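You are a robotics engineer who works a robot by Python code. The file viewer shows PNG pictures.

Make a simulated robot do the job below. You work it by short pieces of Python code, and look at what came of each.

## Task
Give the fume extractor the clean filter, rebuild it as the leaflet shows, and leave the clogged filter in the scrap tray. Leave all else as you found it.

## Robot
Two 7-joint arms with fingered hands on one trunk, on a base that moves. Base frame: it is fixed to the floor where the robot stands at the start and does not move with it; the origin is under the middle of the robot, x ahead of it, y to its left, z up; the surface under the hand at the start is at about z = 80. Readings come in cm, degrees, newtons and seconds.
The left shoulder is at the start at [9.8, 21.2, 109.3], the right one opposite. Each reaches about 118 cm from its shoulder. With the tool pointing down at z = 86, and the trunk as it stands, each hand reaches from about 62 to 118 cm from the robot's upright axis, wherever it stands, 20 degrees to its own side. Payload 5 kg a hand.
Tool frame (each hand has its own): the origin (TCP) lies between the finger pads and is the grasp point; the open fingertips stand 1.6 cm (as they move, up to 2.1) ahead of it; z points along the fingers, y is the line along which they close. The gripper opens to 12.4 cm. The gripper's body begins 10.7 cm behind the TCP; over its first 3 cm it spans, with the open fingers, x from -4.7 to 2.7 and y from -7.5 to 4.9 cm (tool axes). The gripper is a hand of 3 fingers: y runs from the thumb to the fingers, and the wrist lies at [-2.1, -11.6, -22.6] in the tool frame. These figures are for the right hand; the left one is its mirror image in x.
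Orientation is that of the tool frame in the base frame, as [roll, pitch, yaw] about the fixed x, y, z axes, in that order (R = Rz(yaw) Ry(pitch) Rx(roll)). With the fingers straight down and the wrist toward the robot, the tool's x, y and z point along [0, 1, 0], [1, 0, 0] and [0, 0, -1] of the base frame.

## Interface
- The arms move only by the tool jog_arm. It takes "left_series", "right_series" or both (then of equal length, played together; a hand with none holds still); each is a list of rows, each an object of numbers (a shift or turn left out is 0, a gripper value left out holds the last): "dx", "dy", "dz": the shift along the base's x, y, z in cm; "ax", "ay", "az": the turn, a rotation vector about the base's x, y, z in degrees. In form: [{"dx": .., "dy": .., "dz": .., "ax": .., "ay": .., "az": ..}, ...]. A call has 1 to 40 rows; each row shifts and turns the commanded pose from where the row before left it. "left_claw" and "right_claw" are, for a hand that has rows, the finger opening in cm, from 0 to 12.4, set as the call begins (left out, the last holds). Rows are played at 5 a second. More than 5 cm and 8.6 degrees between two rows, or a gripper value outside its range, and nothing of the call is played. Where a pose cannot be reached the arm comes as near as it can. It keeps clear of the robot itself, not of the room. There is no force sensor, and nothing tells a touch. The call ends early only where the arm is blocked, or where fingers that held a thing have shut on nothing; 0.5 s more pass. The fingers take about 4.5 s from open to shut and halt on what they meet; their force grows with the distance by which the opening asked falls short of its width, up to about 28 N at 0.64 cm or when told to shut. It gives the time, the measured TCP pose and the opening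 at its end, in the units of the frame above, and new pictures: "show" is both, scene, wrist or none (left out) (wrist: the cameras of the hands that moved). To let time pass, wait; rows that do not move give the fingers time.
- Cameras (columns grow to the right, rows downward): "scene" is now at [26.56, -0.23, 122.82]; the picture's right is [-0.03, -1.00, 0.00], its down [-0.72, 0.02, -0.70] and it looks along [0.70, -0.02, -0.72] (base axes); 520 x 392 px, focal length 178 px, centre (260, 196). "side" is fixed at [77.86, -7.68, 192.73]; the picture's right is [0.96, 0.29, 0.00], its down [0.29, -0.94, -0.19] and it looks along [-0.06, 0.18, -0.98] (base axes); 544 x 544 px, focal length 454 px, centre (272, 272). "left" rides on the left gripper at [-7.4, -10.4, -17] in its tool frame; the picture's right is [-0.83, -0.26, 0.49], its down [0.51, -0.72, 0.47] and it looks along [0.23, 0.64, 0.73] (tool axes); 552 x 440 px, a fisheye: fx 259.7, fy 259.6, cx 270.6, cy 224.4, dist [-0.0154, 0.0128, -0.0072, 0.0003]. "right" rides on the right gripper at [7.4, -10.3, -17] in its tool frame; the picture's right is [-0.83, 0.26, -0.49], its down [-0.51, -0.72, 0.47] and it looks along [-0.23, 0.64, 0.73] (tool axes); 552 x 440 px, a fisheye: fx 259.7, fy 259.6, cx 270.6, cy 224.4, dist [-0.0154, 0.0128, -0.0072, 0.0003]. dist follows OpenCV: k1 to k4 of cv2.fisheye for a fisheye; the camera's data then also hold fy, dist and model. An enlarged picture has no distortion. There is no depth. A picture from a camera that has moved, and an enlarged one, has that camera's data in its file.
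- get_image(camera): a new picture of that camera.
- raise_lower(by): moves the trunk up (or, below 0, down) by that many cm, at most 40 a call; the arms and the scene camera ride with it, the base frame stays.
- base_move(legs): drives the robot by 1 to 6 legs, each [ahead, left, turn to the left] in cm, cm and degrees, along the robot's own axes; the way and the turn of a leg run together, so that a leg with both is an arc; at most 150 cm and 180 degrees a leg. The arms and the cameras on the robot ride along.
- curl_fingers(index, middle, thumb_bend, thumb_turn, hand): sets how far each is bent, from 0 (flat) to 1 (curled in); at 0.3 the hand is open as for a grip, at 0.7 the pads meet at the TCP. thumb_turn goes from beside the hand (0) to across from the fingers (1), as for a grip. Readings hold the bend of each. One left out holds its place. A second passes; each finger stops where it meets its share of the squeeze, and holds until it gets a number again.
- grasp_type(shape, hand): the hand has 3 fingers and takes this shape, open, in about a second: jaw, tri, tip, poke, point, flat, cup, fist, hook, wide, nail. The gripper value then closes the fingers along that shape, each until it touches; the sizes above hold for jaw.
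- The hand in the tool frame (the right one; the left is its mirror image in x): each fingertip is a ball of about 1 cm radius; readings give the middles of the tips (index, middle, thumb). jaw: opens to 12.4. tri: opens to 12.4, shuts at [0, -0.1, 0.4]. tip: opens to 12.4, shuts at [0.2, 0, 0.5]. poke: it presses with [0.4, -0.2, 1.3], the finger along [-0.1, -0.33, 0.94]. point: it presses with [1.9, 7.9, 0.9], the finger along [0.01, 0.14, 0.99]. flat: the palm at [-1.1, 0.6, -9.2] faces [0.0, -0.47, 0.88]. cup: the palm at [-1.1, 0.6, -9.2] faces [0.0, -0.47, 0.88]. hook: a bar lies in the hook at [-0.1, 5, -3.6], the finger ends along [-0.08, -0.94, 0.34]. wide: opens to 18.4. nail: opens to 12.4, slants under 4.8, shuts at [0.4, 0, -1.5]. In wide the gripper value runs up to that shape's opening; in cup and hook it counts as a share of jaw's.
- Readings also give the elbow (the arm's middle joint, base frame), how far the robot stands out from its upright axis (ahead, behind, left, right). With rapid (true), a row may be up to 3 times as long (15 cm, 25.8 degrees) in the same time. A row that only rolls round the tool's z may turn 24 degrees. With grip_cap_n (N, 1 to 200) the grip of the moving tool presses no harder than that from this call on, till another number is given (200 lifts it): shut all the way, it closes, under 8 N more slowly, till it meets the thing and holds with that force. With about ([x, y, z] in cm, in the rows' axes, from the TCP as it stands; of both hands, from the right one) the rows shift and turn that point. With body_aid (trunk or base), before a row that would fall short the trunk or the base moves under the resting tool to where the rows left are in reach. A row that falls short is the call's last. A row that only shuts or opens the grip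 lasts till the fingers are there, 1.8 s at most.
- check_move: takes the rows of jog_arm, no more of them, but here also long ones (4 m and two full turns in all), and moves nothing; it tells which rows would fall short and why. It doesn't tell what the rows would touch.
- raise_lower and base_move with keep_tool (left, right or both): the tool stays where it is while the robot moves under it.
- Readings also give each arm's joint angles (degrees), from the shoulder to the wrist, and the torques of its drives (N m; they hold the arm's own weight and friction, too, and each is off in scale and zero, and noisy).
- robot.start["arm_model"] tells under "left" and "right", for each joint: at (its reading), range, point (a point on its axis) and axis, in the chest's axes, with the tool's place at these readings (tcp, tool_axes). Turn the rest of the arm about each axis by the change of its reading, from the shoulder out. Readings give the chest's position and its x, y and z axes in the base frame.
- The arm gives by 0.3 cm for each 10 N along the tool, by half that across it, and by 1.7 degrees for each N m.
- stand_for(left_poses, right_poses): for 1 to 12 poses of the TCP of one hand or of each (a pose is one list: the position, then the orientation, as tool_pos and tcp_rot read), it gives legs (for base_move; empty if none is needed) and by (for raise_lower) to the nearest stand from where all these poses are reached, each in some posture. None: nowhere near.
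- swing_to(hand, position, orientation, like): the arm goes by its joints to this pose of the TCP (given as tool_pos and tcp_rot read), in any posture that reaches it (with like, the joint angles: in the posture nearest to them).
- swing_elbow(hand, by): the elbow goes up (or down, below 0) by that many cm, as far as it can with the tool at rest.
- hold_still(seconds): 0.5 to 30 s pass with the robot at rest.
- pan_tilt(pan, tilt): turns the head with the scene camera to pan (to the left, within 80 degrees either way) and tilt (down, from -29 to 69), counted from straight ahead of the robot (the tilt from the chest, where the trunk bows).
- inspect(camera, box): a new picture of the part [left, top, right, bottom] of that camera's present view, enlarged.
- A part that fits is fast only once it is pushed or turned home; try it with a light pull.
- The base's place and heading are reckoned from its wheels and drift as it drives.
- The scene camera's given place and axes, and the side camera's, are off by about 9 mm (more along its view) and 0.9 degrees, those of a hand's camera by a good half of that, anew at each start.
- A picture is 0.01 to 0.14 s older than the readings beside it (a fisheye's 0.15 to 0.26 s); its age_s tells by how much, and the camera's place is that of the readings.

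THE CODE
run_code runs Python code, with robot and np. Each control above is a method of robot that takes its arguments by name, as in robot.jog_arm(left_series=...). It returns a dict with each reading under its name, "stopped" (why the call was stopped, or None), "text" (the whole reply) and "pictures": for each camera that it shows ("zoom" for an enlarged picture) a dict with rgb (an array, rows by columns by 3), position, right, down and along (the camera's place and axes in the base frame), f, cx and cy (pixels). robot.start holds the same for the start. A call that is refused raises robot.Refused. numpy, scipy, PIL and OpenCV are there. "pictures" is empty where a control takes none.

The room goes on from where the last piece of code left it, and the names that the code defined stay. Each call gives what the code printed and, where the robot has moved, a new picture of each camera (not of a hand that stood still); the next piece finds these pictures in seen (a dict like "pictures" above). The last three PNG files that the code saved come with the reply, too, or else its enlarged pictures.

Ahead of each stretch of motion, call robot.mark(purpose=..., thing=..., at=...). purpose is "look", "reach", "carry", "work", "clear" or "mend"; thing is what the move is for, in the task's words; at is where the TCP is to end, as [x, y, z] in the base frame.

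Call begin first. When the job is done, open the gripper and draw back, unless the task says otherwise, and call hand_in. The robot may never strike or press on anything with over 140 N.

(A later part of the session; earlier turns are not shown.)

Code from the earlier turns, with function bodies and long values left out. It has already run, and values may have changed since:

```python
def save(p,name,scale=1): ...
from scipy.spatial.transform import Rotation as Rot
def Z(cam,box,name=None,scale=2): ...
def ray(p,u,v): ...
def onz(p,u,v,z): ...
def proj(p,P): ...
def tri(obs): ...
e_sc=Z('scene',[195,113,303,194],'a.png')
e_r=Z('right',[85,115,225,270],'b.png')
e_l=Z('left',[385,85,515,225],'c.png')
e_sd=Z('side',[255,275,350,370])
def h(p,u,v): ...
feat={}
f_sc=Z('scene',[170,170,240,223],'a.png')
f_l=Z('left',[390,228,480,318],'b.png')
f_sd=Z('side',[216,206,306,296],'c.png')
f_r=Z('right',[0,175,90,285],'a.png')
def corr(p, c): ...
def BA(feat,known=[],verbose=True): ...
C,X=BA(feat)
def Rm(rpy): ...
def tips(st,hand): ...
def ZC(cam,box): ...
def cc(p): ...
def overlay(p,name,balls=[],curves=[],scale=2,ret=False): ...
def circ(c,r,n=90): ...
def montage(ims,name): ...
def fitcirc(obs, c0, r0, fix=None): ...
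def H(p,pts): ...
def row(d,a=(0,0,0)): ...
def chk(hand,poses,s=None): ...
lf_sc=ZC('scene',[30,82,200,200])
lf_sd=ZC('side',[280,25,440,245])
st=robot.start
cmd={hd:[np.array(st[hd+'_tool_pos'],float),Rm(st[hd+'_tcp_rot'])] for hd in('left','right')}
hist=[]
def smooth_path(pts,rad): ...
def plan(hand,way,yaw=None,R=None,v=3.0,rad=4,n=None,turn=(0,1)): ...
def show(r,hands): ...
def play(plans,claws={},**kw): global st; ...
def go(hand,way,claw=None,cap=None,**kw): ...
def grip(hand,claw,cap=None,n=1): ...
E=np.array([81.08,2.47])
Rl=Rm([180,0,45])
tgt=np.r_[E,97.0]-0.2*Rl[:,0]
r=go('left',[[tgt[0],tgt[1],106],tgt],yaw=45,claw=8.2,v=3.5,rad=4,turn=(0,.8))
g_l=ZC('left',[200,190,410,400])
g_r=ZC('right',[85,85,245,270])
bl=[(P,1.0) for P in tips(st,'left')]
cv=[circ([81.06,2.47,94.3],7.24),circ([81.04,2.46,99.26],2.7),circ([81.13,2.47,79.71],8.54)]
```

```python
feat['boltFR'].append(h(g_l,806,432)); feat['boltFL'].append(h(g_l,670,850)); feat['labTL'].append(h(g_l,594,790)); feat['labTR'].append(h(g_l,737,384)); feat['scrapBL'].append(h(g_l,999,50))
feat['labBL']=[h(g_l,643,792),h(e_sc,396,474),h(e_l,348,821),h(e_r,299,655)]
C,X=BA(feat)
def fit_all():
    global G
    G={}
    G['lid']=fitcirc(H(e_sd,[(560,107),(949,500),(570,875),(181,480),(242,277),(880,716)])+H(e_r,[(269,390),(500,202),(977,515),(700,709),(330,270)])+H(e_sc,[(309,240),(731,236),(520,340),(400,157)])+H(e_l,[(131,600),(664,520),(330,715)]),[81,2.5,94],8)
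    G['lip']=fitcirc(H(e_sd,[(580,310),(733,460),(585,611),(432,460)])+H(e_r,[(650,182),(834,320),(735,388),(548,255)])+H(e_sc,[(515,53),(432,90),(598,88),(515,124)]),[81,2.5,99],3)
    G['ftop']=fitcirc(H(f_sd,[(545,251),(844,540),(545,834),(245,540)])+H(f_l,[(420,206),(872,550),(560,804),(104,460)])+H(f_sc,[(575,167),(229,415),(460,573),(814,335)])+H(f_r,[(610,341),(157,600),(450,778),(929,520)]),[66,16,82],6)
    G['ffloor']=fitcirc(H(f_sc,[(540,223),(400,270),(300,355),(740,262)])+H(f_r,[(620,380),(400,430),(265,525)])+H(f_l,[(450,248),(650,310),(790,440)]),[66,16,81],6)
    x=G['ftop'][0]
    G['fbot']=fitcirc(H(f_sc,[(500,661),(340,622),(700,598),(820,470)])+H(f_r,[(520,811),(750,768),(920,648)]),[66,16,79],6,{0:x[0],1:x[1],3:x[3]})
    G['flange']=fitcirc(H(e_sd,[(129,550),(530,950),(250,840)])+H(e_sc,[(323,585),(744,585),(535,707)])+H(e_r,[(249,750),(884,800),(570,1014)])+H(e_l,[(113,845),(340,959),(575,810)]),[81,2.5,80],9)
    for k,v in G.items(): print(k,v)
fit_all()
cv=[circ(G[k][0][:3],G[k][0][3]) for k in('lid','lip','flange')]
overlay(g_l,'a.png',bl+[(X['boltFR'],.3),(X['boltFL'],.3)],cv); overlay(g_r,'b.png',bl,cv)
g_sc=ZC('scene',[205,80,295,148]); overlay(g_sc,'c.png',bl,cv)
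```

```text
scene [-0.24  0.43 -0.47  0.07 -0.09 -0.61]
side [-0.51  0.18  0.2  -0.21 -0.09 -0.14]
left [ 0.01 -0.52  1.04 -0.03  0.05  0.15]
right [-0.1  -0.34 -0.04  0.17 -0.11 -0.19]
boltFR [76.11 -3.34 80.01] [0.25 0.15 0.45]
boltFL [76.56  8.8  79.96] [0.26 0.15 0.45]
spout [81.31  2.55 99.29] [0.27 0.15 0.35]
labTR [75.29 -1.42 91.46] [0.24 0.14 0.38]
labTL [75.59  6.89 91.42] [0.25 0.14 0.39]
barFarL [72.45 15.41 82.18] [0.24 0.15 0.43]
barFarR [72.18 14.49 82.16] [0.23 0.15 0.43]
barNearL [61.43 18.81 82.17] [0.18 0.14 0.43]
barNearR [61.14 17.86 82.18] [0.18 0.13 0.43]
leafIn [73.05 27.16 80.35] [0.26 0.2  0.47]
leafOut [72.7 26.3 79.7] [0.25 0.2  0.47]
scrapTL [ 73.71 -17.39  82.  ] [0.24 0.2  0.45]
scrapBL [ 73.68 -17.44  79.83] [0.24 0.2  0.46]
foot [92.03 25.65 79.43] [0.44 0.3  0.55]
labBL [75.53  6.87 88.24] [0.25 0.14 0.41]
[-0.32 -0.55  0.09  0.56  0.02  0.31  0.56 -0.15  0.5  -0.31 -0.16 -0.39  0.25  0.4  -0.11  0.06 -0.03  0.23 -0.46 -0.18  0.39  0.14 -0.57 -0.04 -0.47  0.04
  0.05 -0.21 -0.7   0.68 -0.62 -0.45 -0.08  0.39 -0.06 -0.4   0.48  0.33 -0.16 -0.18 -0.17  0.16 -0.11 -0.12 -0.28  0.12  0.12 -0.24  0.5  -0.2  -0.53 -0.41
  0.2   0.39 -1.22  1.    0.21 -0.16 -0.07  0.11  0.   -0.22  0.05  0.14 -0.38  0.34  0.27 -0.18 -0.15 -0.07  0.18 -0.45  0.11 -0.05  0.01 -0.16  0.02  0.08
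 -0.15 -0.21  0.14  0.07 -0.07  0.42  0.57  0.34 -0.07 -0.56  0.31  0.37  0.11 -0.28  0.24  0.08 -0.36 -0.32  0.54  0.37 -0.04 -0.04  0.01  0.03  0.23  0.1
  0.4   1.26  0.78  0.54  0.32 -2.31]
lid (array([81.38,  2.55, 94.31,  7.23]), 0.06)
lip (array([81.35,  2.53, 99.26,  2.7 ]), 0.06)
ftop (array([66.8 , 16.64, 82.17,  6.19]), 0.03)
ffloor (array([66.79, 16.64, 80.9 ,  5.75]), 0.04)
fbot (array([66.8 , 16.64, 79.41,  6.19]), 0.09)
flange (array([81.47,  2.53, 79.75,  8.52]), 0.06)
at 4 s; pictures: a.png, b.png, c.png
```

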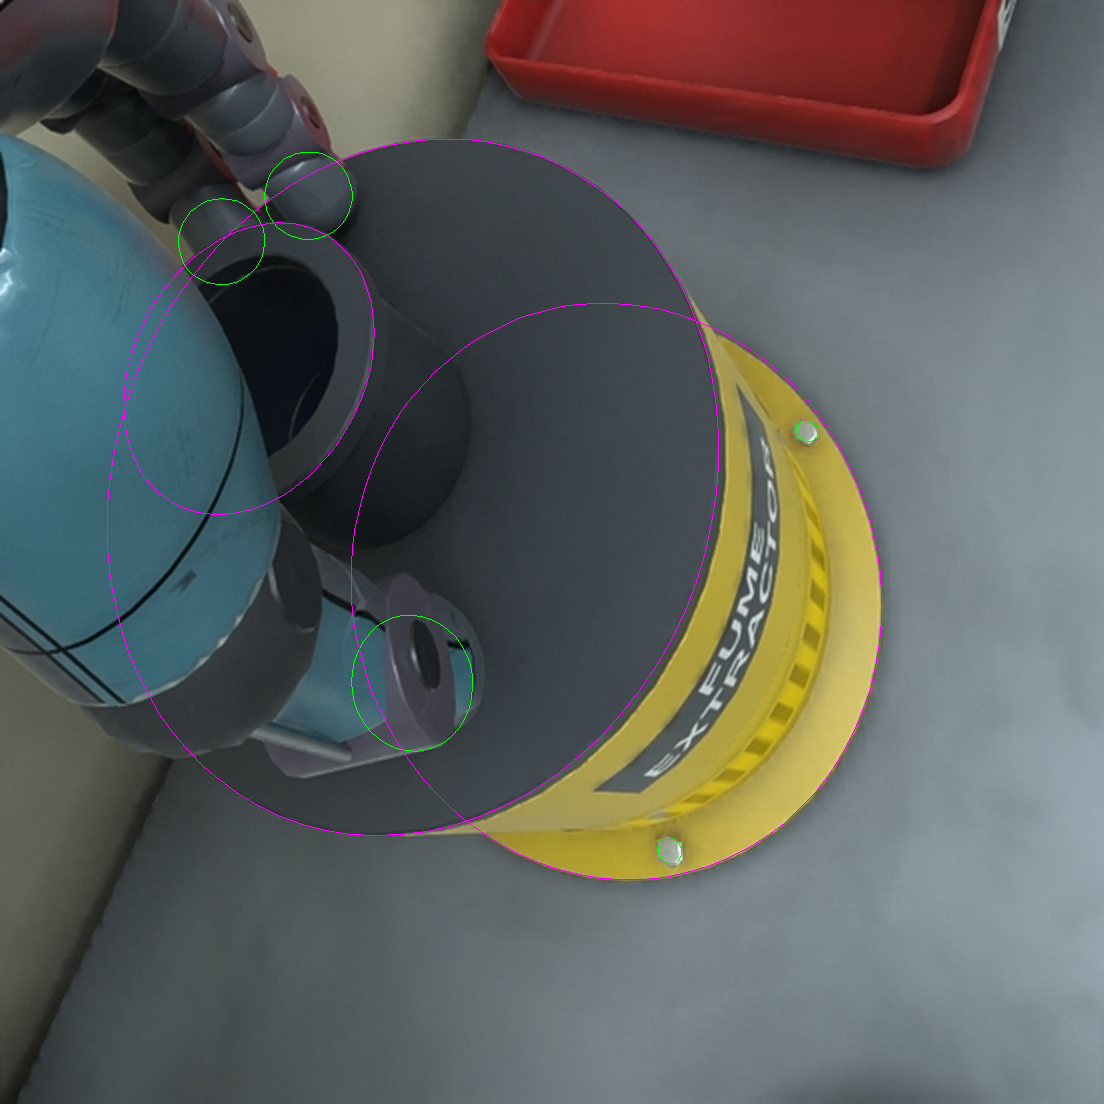

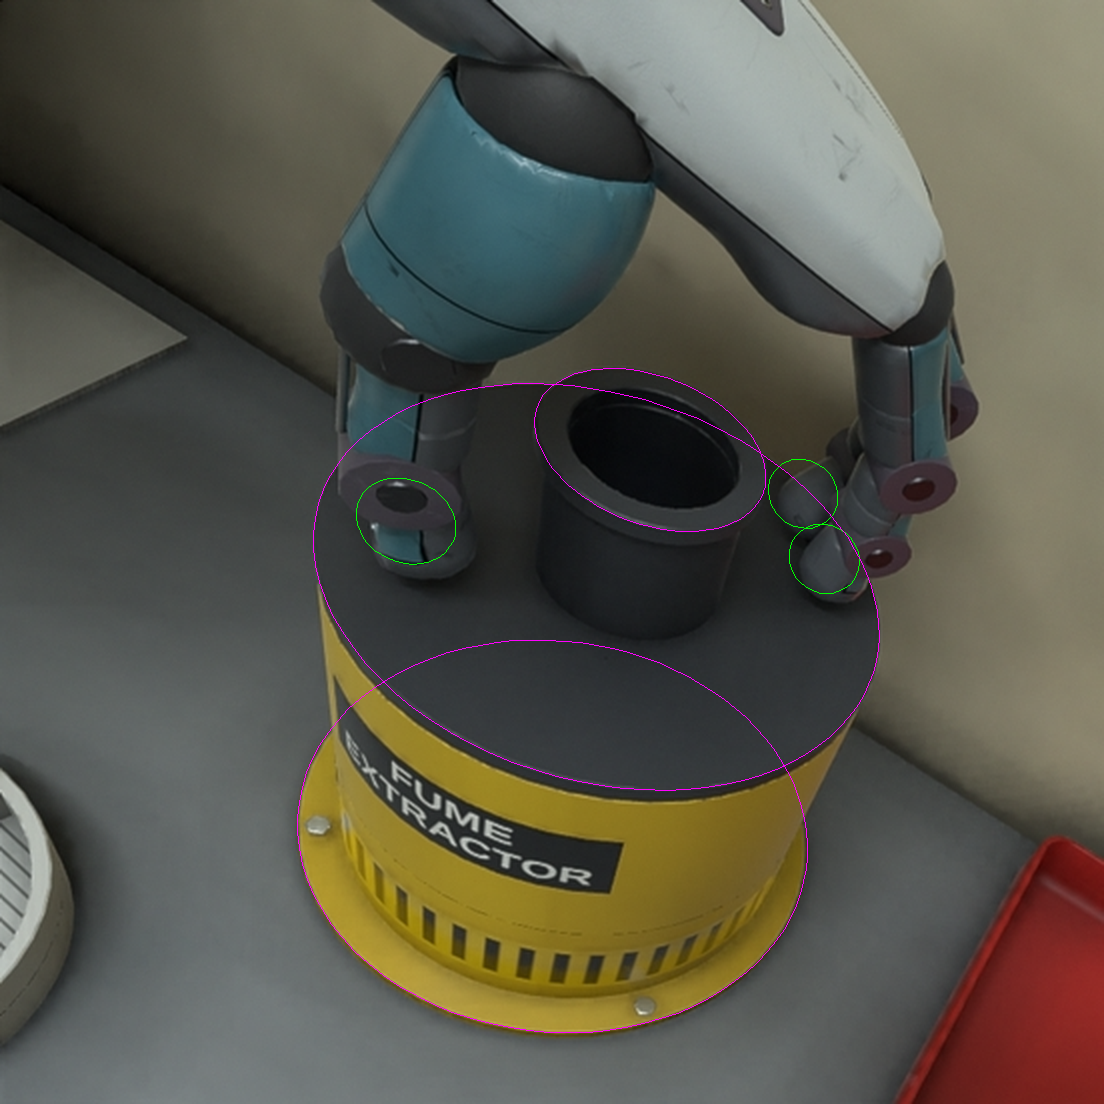

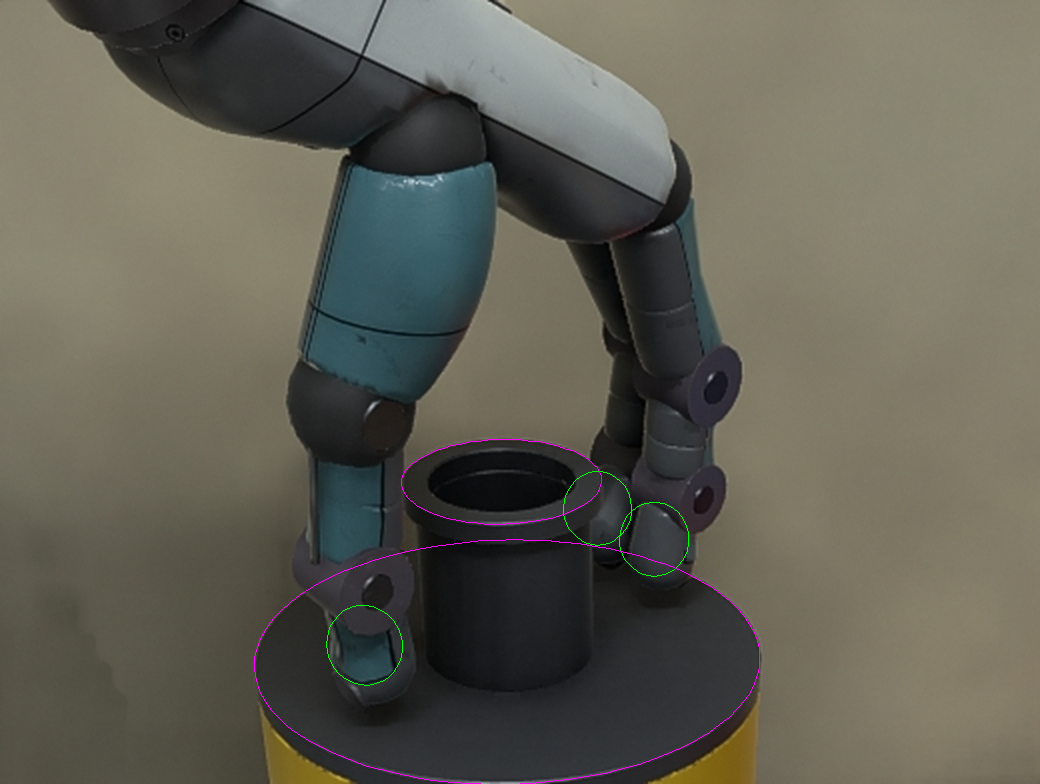

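```python
r=grip('left',0)
g_sc=ZC('scene',[205,80,295,148]); bl=[(P,1.0) for P in tips(st,'left')]; overlay(g_sc,'c.png',bl,cv)
```

```text
t 6.8 stopped None chest [8.14, 0.08, 110.26]
left pos [81.03, 2.41, 96.97] cmd [80.94  2.33 97.  ] rot [-179.9, 0.3, 44.9] w 3.58 bend [0.59, 0.6, 0.57, 1.0]
   tips [[-0.88, 2.62, 0.45], [1.62, 2.63, 0.49], [0.0, -3.15, 0.29]] 
   q [104.6, 28.1, -46.2, 97.7, 65.7, -87.6, 9.9] tau [41.83, 1.06, 14.32, 7.64, 0.35, 0.42, 0.55] elbow [51.12, 41.47, 96.01]
at 7 s; pictures: scene, left, side, c.png
```

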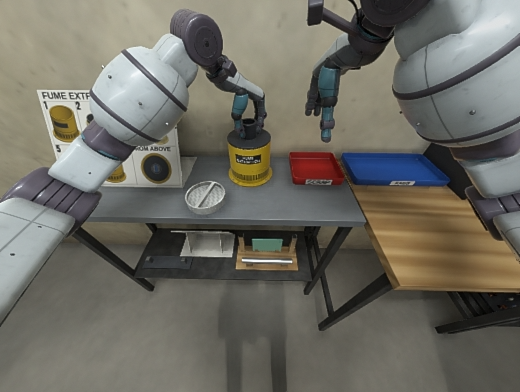

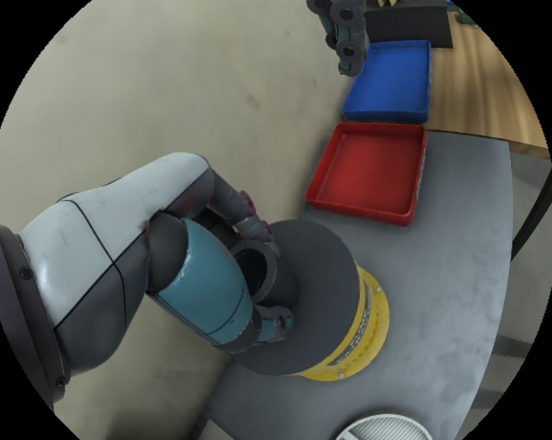

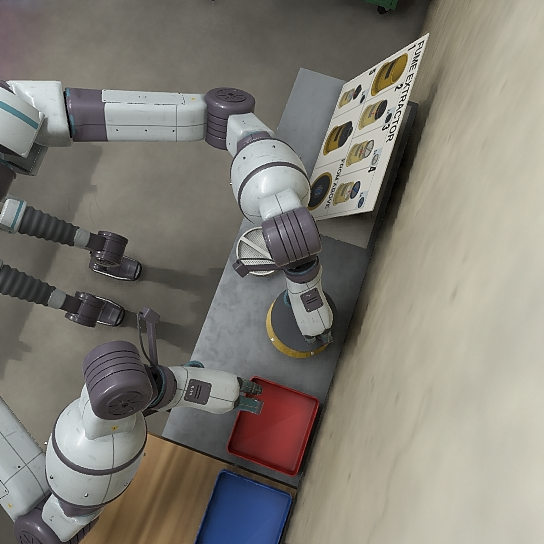

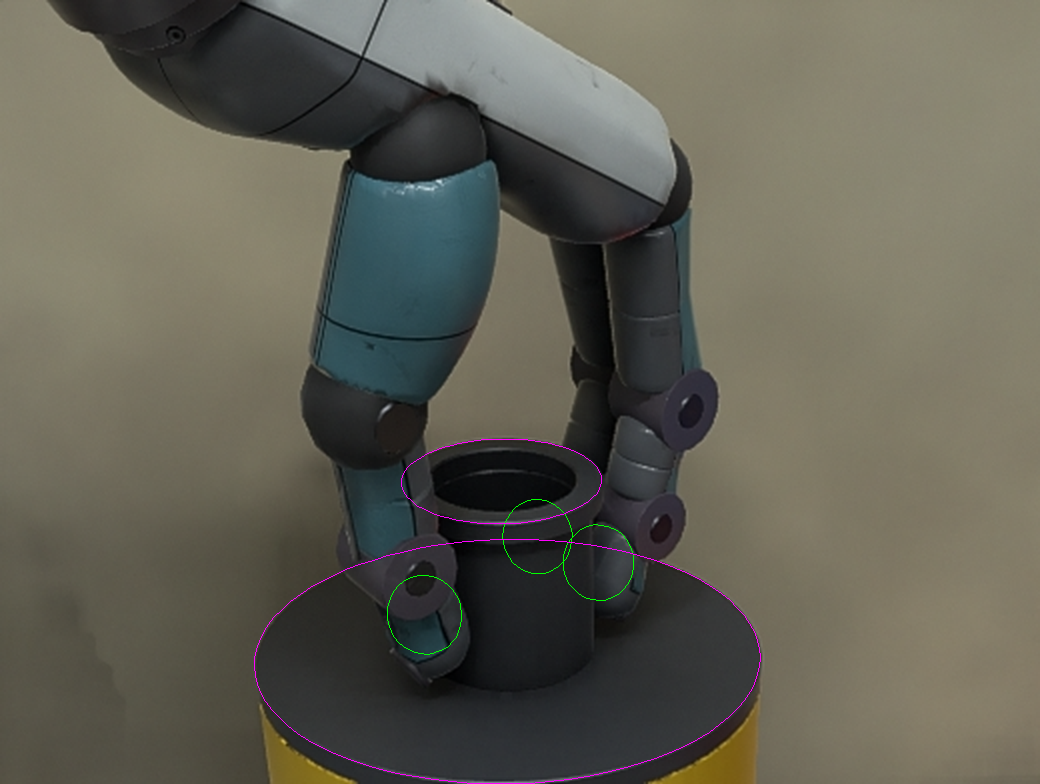

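```python
lid_cmd=[cmd['left'][0].copy(),cmd['left'][1].copy()]; lid_meas=dict(hist[-1])
t=lid_cmd[0]+[0,0,4.5]
robot.mark(purpose='carry',thing="fume extractor's lid",at=t.tolist())
r=go('left',[t],n=7)
g_sc=ZC('scene',[195,85,305,168]); save(g_sc,'c.png',2)
g_r=ZC('right',[85,85,245,270]); save(g_r,'b.png',2)
```

```text
t 8.7 stopped None chest [8.12, 0.08, 110.28]
left pos [80.94, 2.48, 101.63] cmd [ 80.94   2.33 101.5 ] rot [-179.9, 0.3, 44.9] w 3.44 bend [0.59, 0.6, 0.57, 1.0]
   tips [[-0.88, 2.62, 0.45], [1.62, 2.63, 0.49], [0.04, -3.22, 0.41]] 
   q [108.5, 27.3, -45.7, 96.1, 67.9, -90.2, 10.4] tau [42.39, 0.48, 14.8, 5.86, -0.08, 0.97, 0.48] elbow [52.05, 40.71, 98.75]
at 9 s; pictures: scene, left, side, c.png, b.png
```

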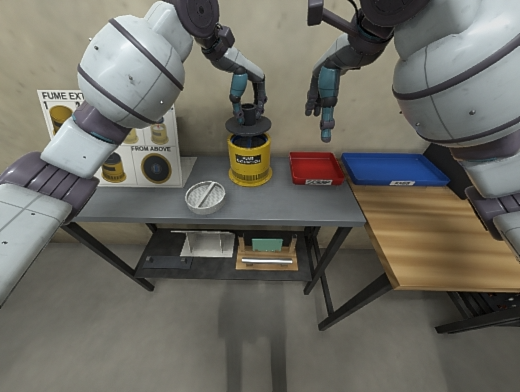

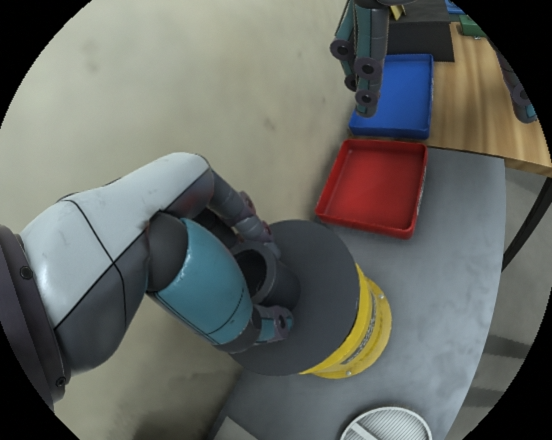

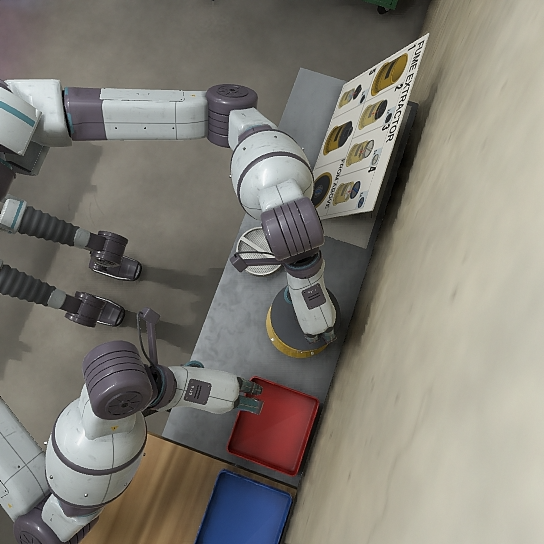

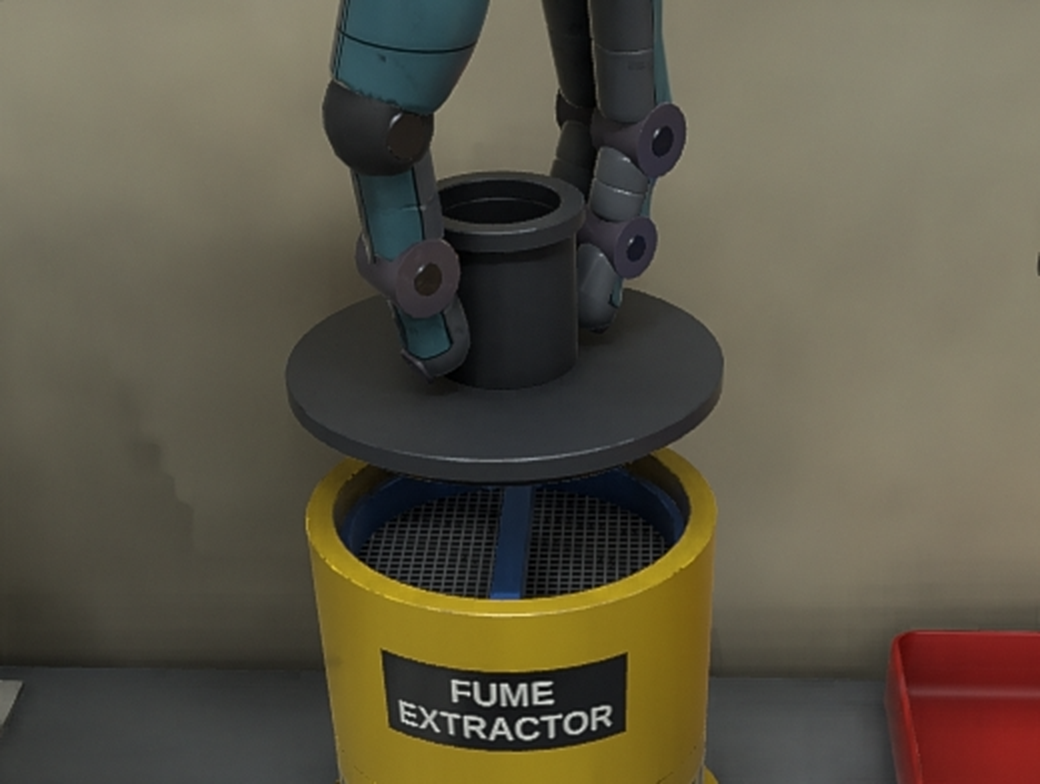

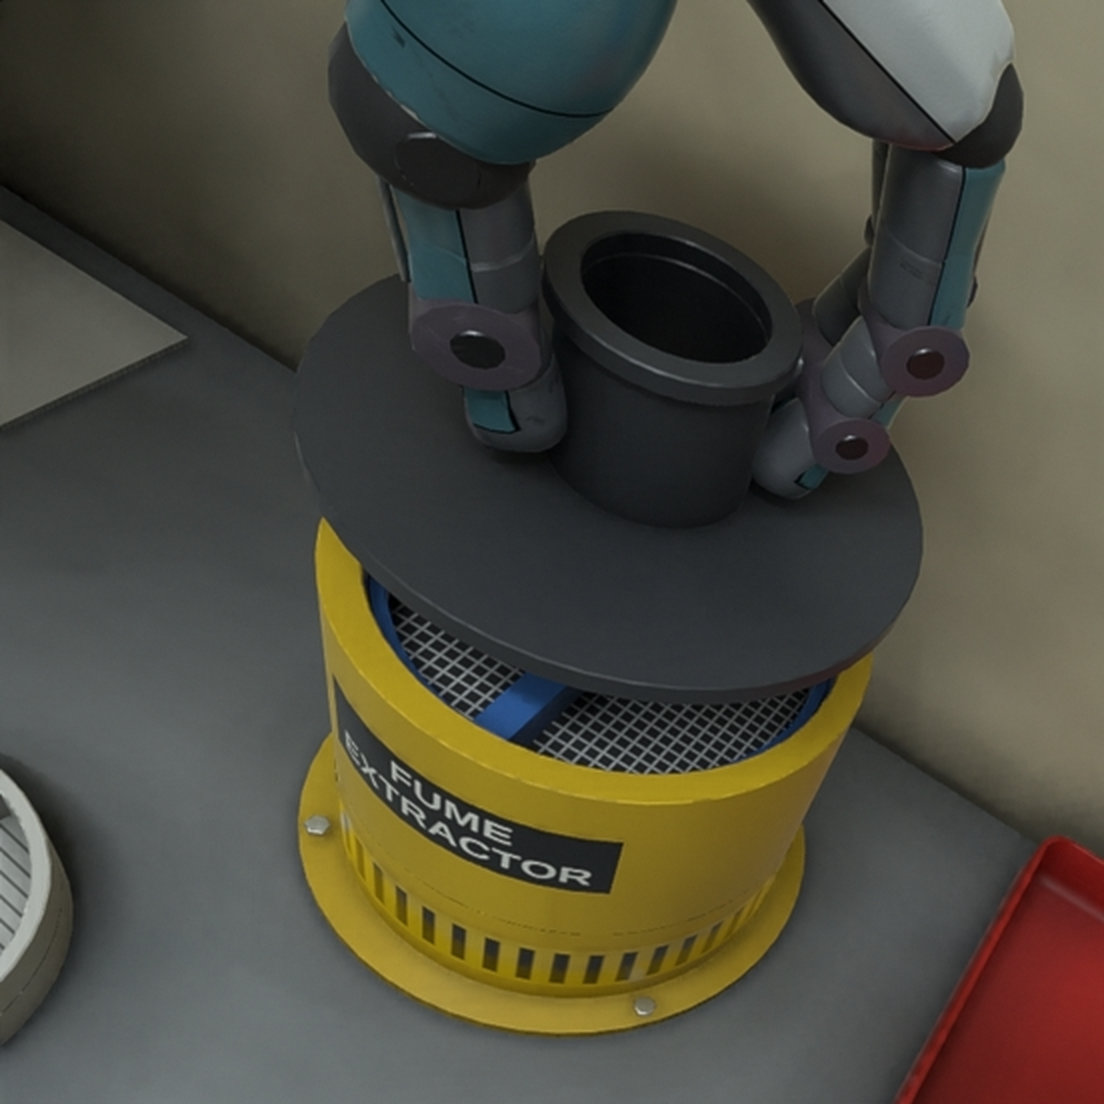

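```python
lid_in_hand0=ZC('left',[200,190,410,400]); lid_up_meas=dict(hist[-1])
t=np.array([68,38,103.])
robot.mark(purpose='carry',thing="fume extractor's lid",at=t.tolist())
r=go('left',[t],v=4)
o_sd=ZC('side',[255,275,350,370]); save(o_sd,'a.png',2)
o_r=ZC('right',[95,120,215,240]); save(o_r,'b.png',2)
o_sc=ZC('scene',[205,113,292,179]); save(o_sc,'c.png',2)
```

```text
t 12.2 stopped None chest [8.32, 0.06, 110.44]
left pos [68.06, 38.1, 102.98] cmd [ 68.  38. 103.] rot [-180.0, 0.3, 44.9] w 3.44 bend [0.59, 0.6, 0.57, 1.0]
   tips [[-0.88, 2.62, 0.45], [1.57, 2.5, 0.48], [-0.09, -3.16, 0.4]] 
   q [91.0, 65.1, -23.6, 107.4, 93.0, -90.0, -10.1] tau [26.91, 16.21, 13.88, 3.53, 0.44, 0.96, 0.51] elbow [29.19, 63.91, 100.06]
at 12 s; pictures: scene, left, side, a.png, b.png, c.png
```

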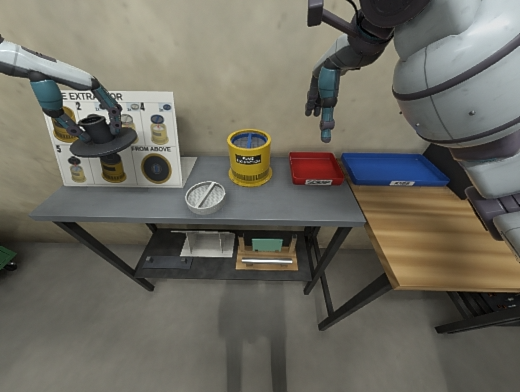

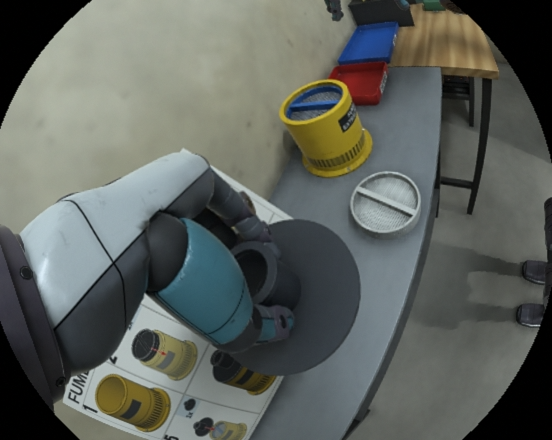

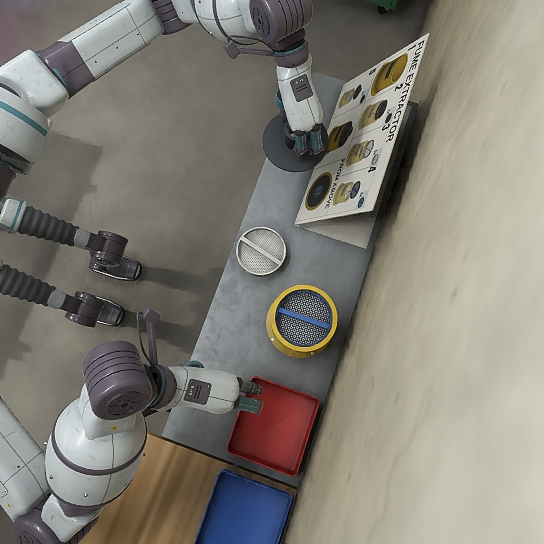

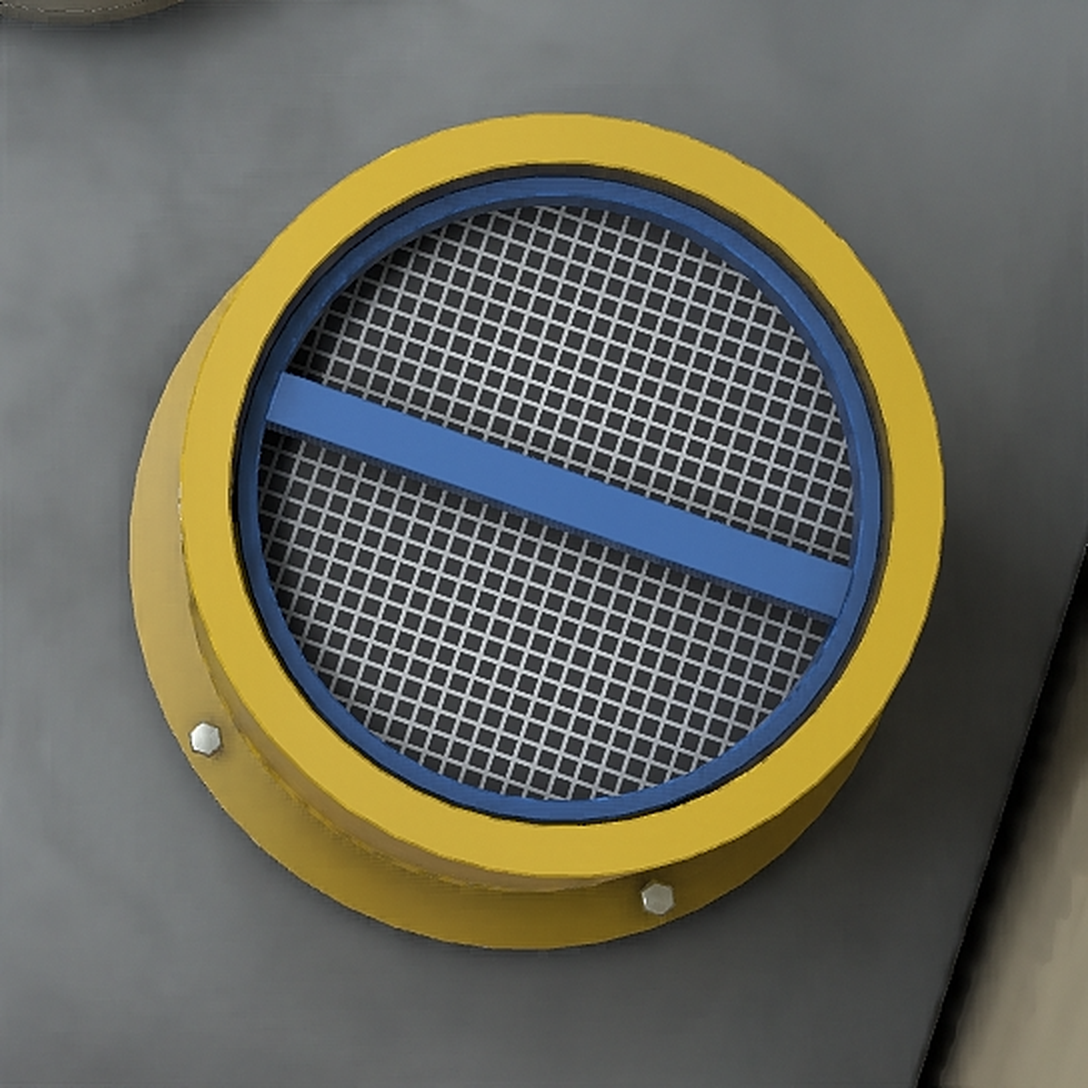

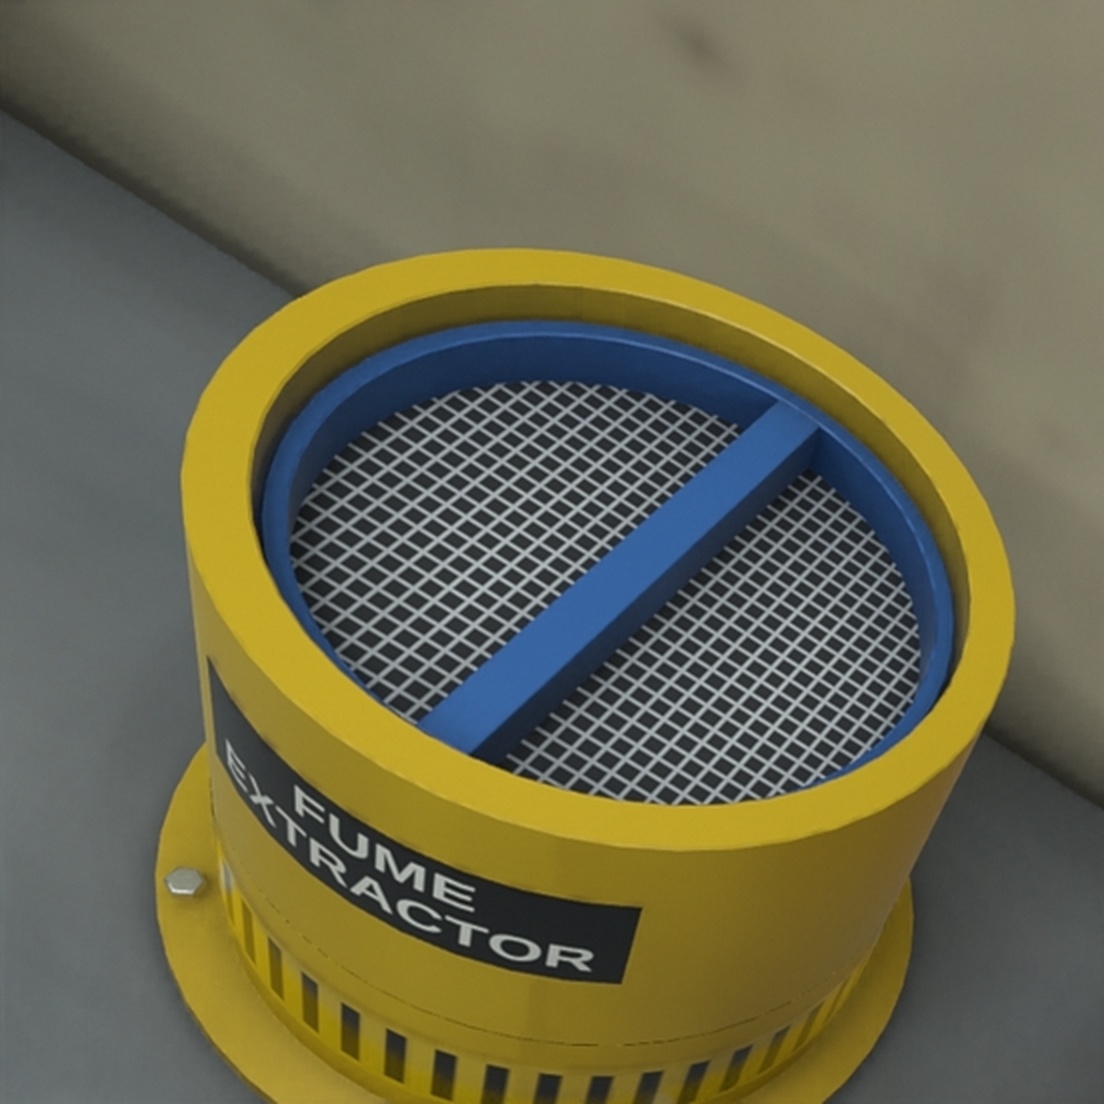

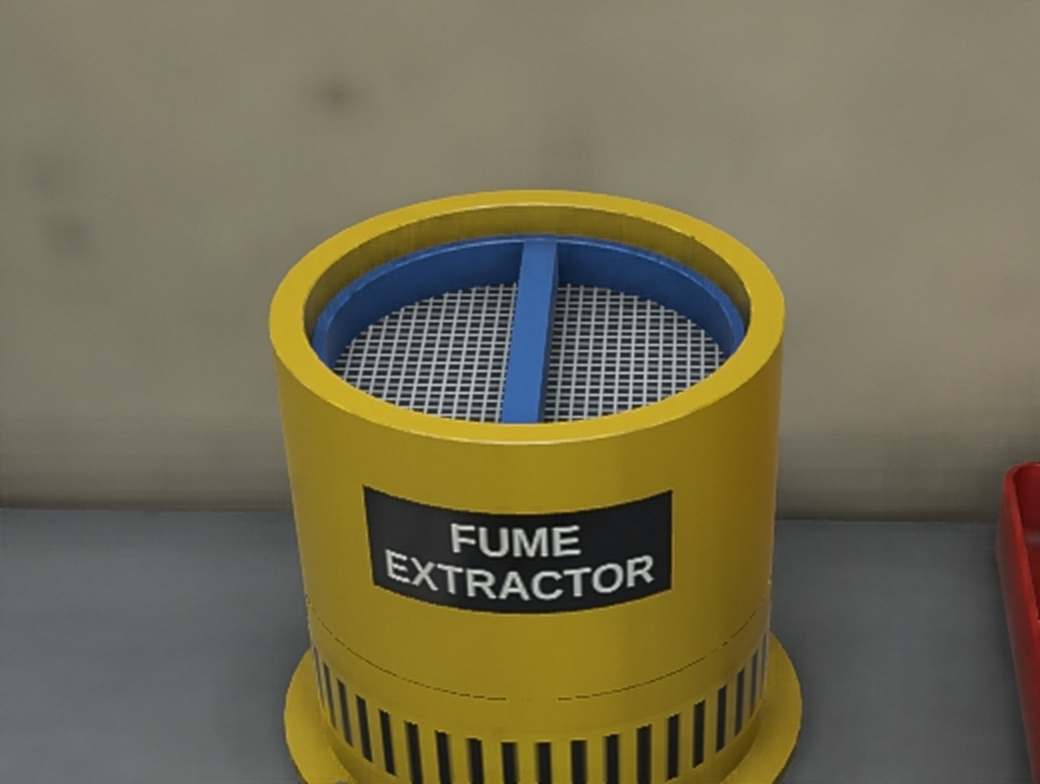

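```python
feat['blueFarL']=[h(o_sd,851,570),h(o_r,781,401),h(o_sc,524,240)]
feat['blueFarR']=[h(o_sd,835,619),h(o_r,821,427),h(o_sc,556,240)]
CO={}
CO['rim_out']=H(o_sd,[(560,113),(944,500),(565,875),(180,490),(300,215),(832,760),(830,222),(295,765)])+H(o_r,[(510,248),(181,480),(1015,615),(690,849),(400,774),(850,346)])+H(o_sc,[(530,190),(270,315),(785,312),(525,442)])
CO['rim_in']=H(o_sd,[(560,163),(893,500),(565,824),(231,490)])+H(o_r,[(530,283),(251,490),(970,600),(690,806),(450,745),(800,355)])+H(o_sc,[(530,204),(304,312),(751,310),(525,423)])
CO['blue_in']=H(o_sd,[(560,799),(258,500),(861,500),(560,196)])+H(o_r,[(550,335),(287,530),(936,620),(700,362)])+H(o_sc,[(480,244),(328,335),(730,335),(600,246)])
CO['blue_floor']=H(o_r,[(550,381),(400,413),(310,490),(700,410),(880,510),(919,630)])+H(o_sc,[(480,285),(380,317),(600,288),(690,320)])+H(o_sd,[(560,207)])
def fit2():
    for k,o in CO.items(): G[k]=fitcirc(o,[81,2.5,93],6.3); print(k,G[k])
fit2()
zb=G['blue_in'][0][2]
B=[onz(cc(o_sd),u/2,v/2,zb) for u,v in [(283,372),(267,421),(851,570),(835,619)]]
print(np.array(B),np.mean(B,0)); d=B[2]+B[3]-B[0]-B[1]; print(np.degrees(np.arctan2(d[1],d[0])))
o_l=ZC('left',[270,65,430,245]); save(o_l,'a.png',2)
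```

```text
rim_out (array([81.38,  2.53, 93.62,  7.24]), 0.23)
rim_in (array([81.39,  2.52, 93.6 ,  6.28]), 0.1)
blue_in (array([81.4 ,  2.52, 92.67,  5.77]), 0.07)
blue_floor (array([81.69,  2.52, 91.12,  5.86]), 0.33)
[[75.62  3.22 92.67]
 [75.6   2.23 92.67]
 [87.11  2.8  92.67]
 [87.07  1.81 92.67]] [81.35  2.51 92.67]
-2.0896368507176715
at 12 s; pictures: a.png
```

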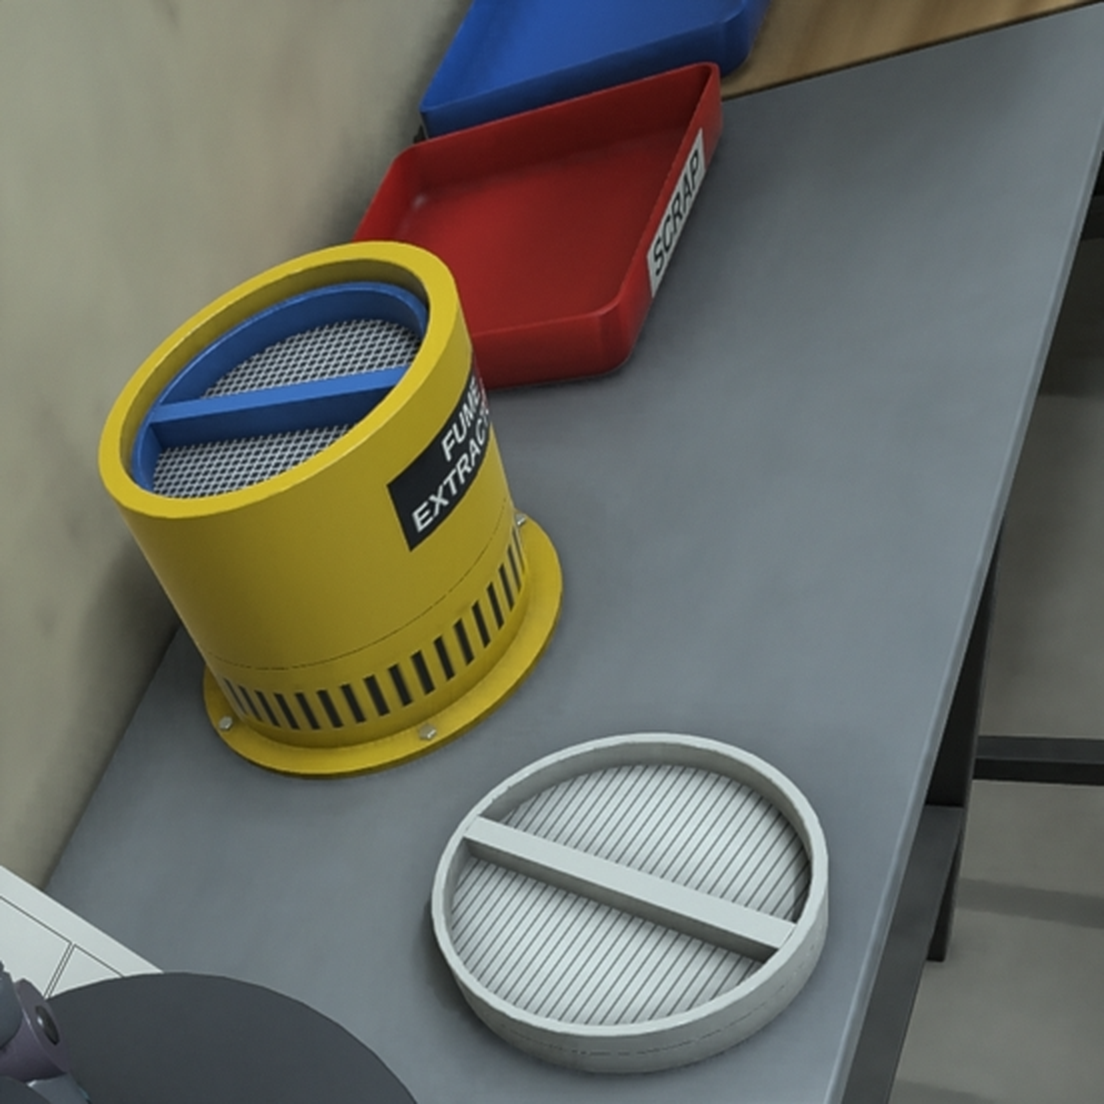

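```python
for k,uv in dict(barFarL=(463,836),barFarR=(477,816),barNearL=(779,950),barNearR=(797,926),boltFL=(428,732),labTL=(387,486),labBL=(410,550),scrapTL=(647,256),scrapBL=(653,297),blueFarL=(150,421)).items(): feat[k].append(h(o_l,*uv))
C,X=BA(feat,verbose=False); print(C); fit2()
E=G['rim_in'][0][:2]
t=np.r_[E[0]-0.1,E[1],95.8]
robot.mark(purpose='reach',thing="blue mesh disc of the fume extractor",at=[t[0],t[1],93.0])
r=go('right',[[t[0],t[1],102],t],yaw=178,claw=3.4,v=3.0,rad=4,turn=(0,.9))
p_r=ZC('right',[140,190,360,410]); p_sc=ZC('scene',[205,100,292,166]); p_l=ZC('left',[255,45,385,185])
bl=[(P,1.0) for P in tips(st,'right')]
cv=[circ(G[k][0][:3],G[k][0][3]) for k in('rim_out','rim_in','blue_in')]
overlay(p_r,'a.png',bl,cv); overlay(p_sc,'b.png',bl,cv); overlay(p_l,'c.png',bl,cv)
```

```text
{'scene': array([-0.27,  0.43, -0.55,  0.13, -0.18, -0.62]), 'side': array([-0.57,  0.13,  0.34, -0.14, -0.14, -0.26]), 'left': array([ 0.05, -0.45,  0.84, -0.1 , -0.08,  0.05]), 'right': array([-0.15, -0.36, -0.2 ,  0.25, -0.2 , -0.26])}
rim_out (array([81.19,  2.66, 93.83,  7.21]), 0.22)
rim_in (array([81.2 ,  2.65, 93.81,  6.26]), 0.09)
blue_in (array([81.2 ,  2.65, 92.89,  5.75]), 0.07)
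blue_floor (array([81.48,  2.65, 91.36,  5.84]), 0.33)
t 16.2 stopped None chest [8.31, 0.06, 110.45]
right pos [81.04, 2.74, 95.73] cmd [81.1   2.65 95.8 ] rot [179.8, 0.2, 177.9] w 3.22 bend [0.59, 0.59, 0.6, 1.0]
   tips [[0.77, 2.58, 0.49], [-1.47, 2.64, 0.54], [0.09, -2.83, 0.43]] 
   q [109.0, 21.5, -50.5, 81.2, 89.4, -88.6, -34.4] tau [45.45, 2.8, 15.64, 7.48, 1.08, 0.96, 0.3] elbow [54.15, -36.03, 98.51]
at 16 s; pictures: scene, right, side, a.png, b.png, c.png
```

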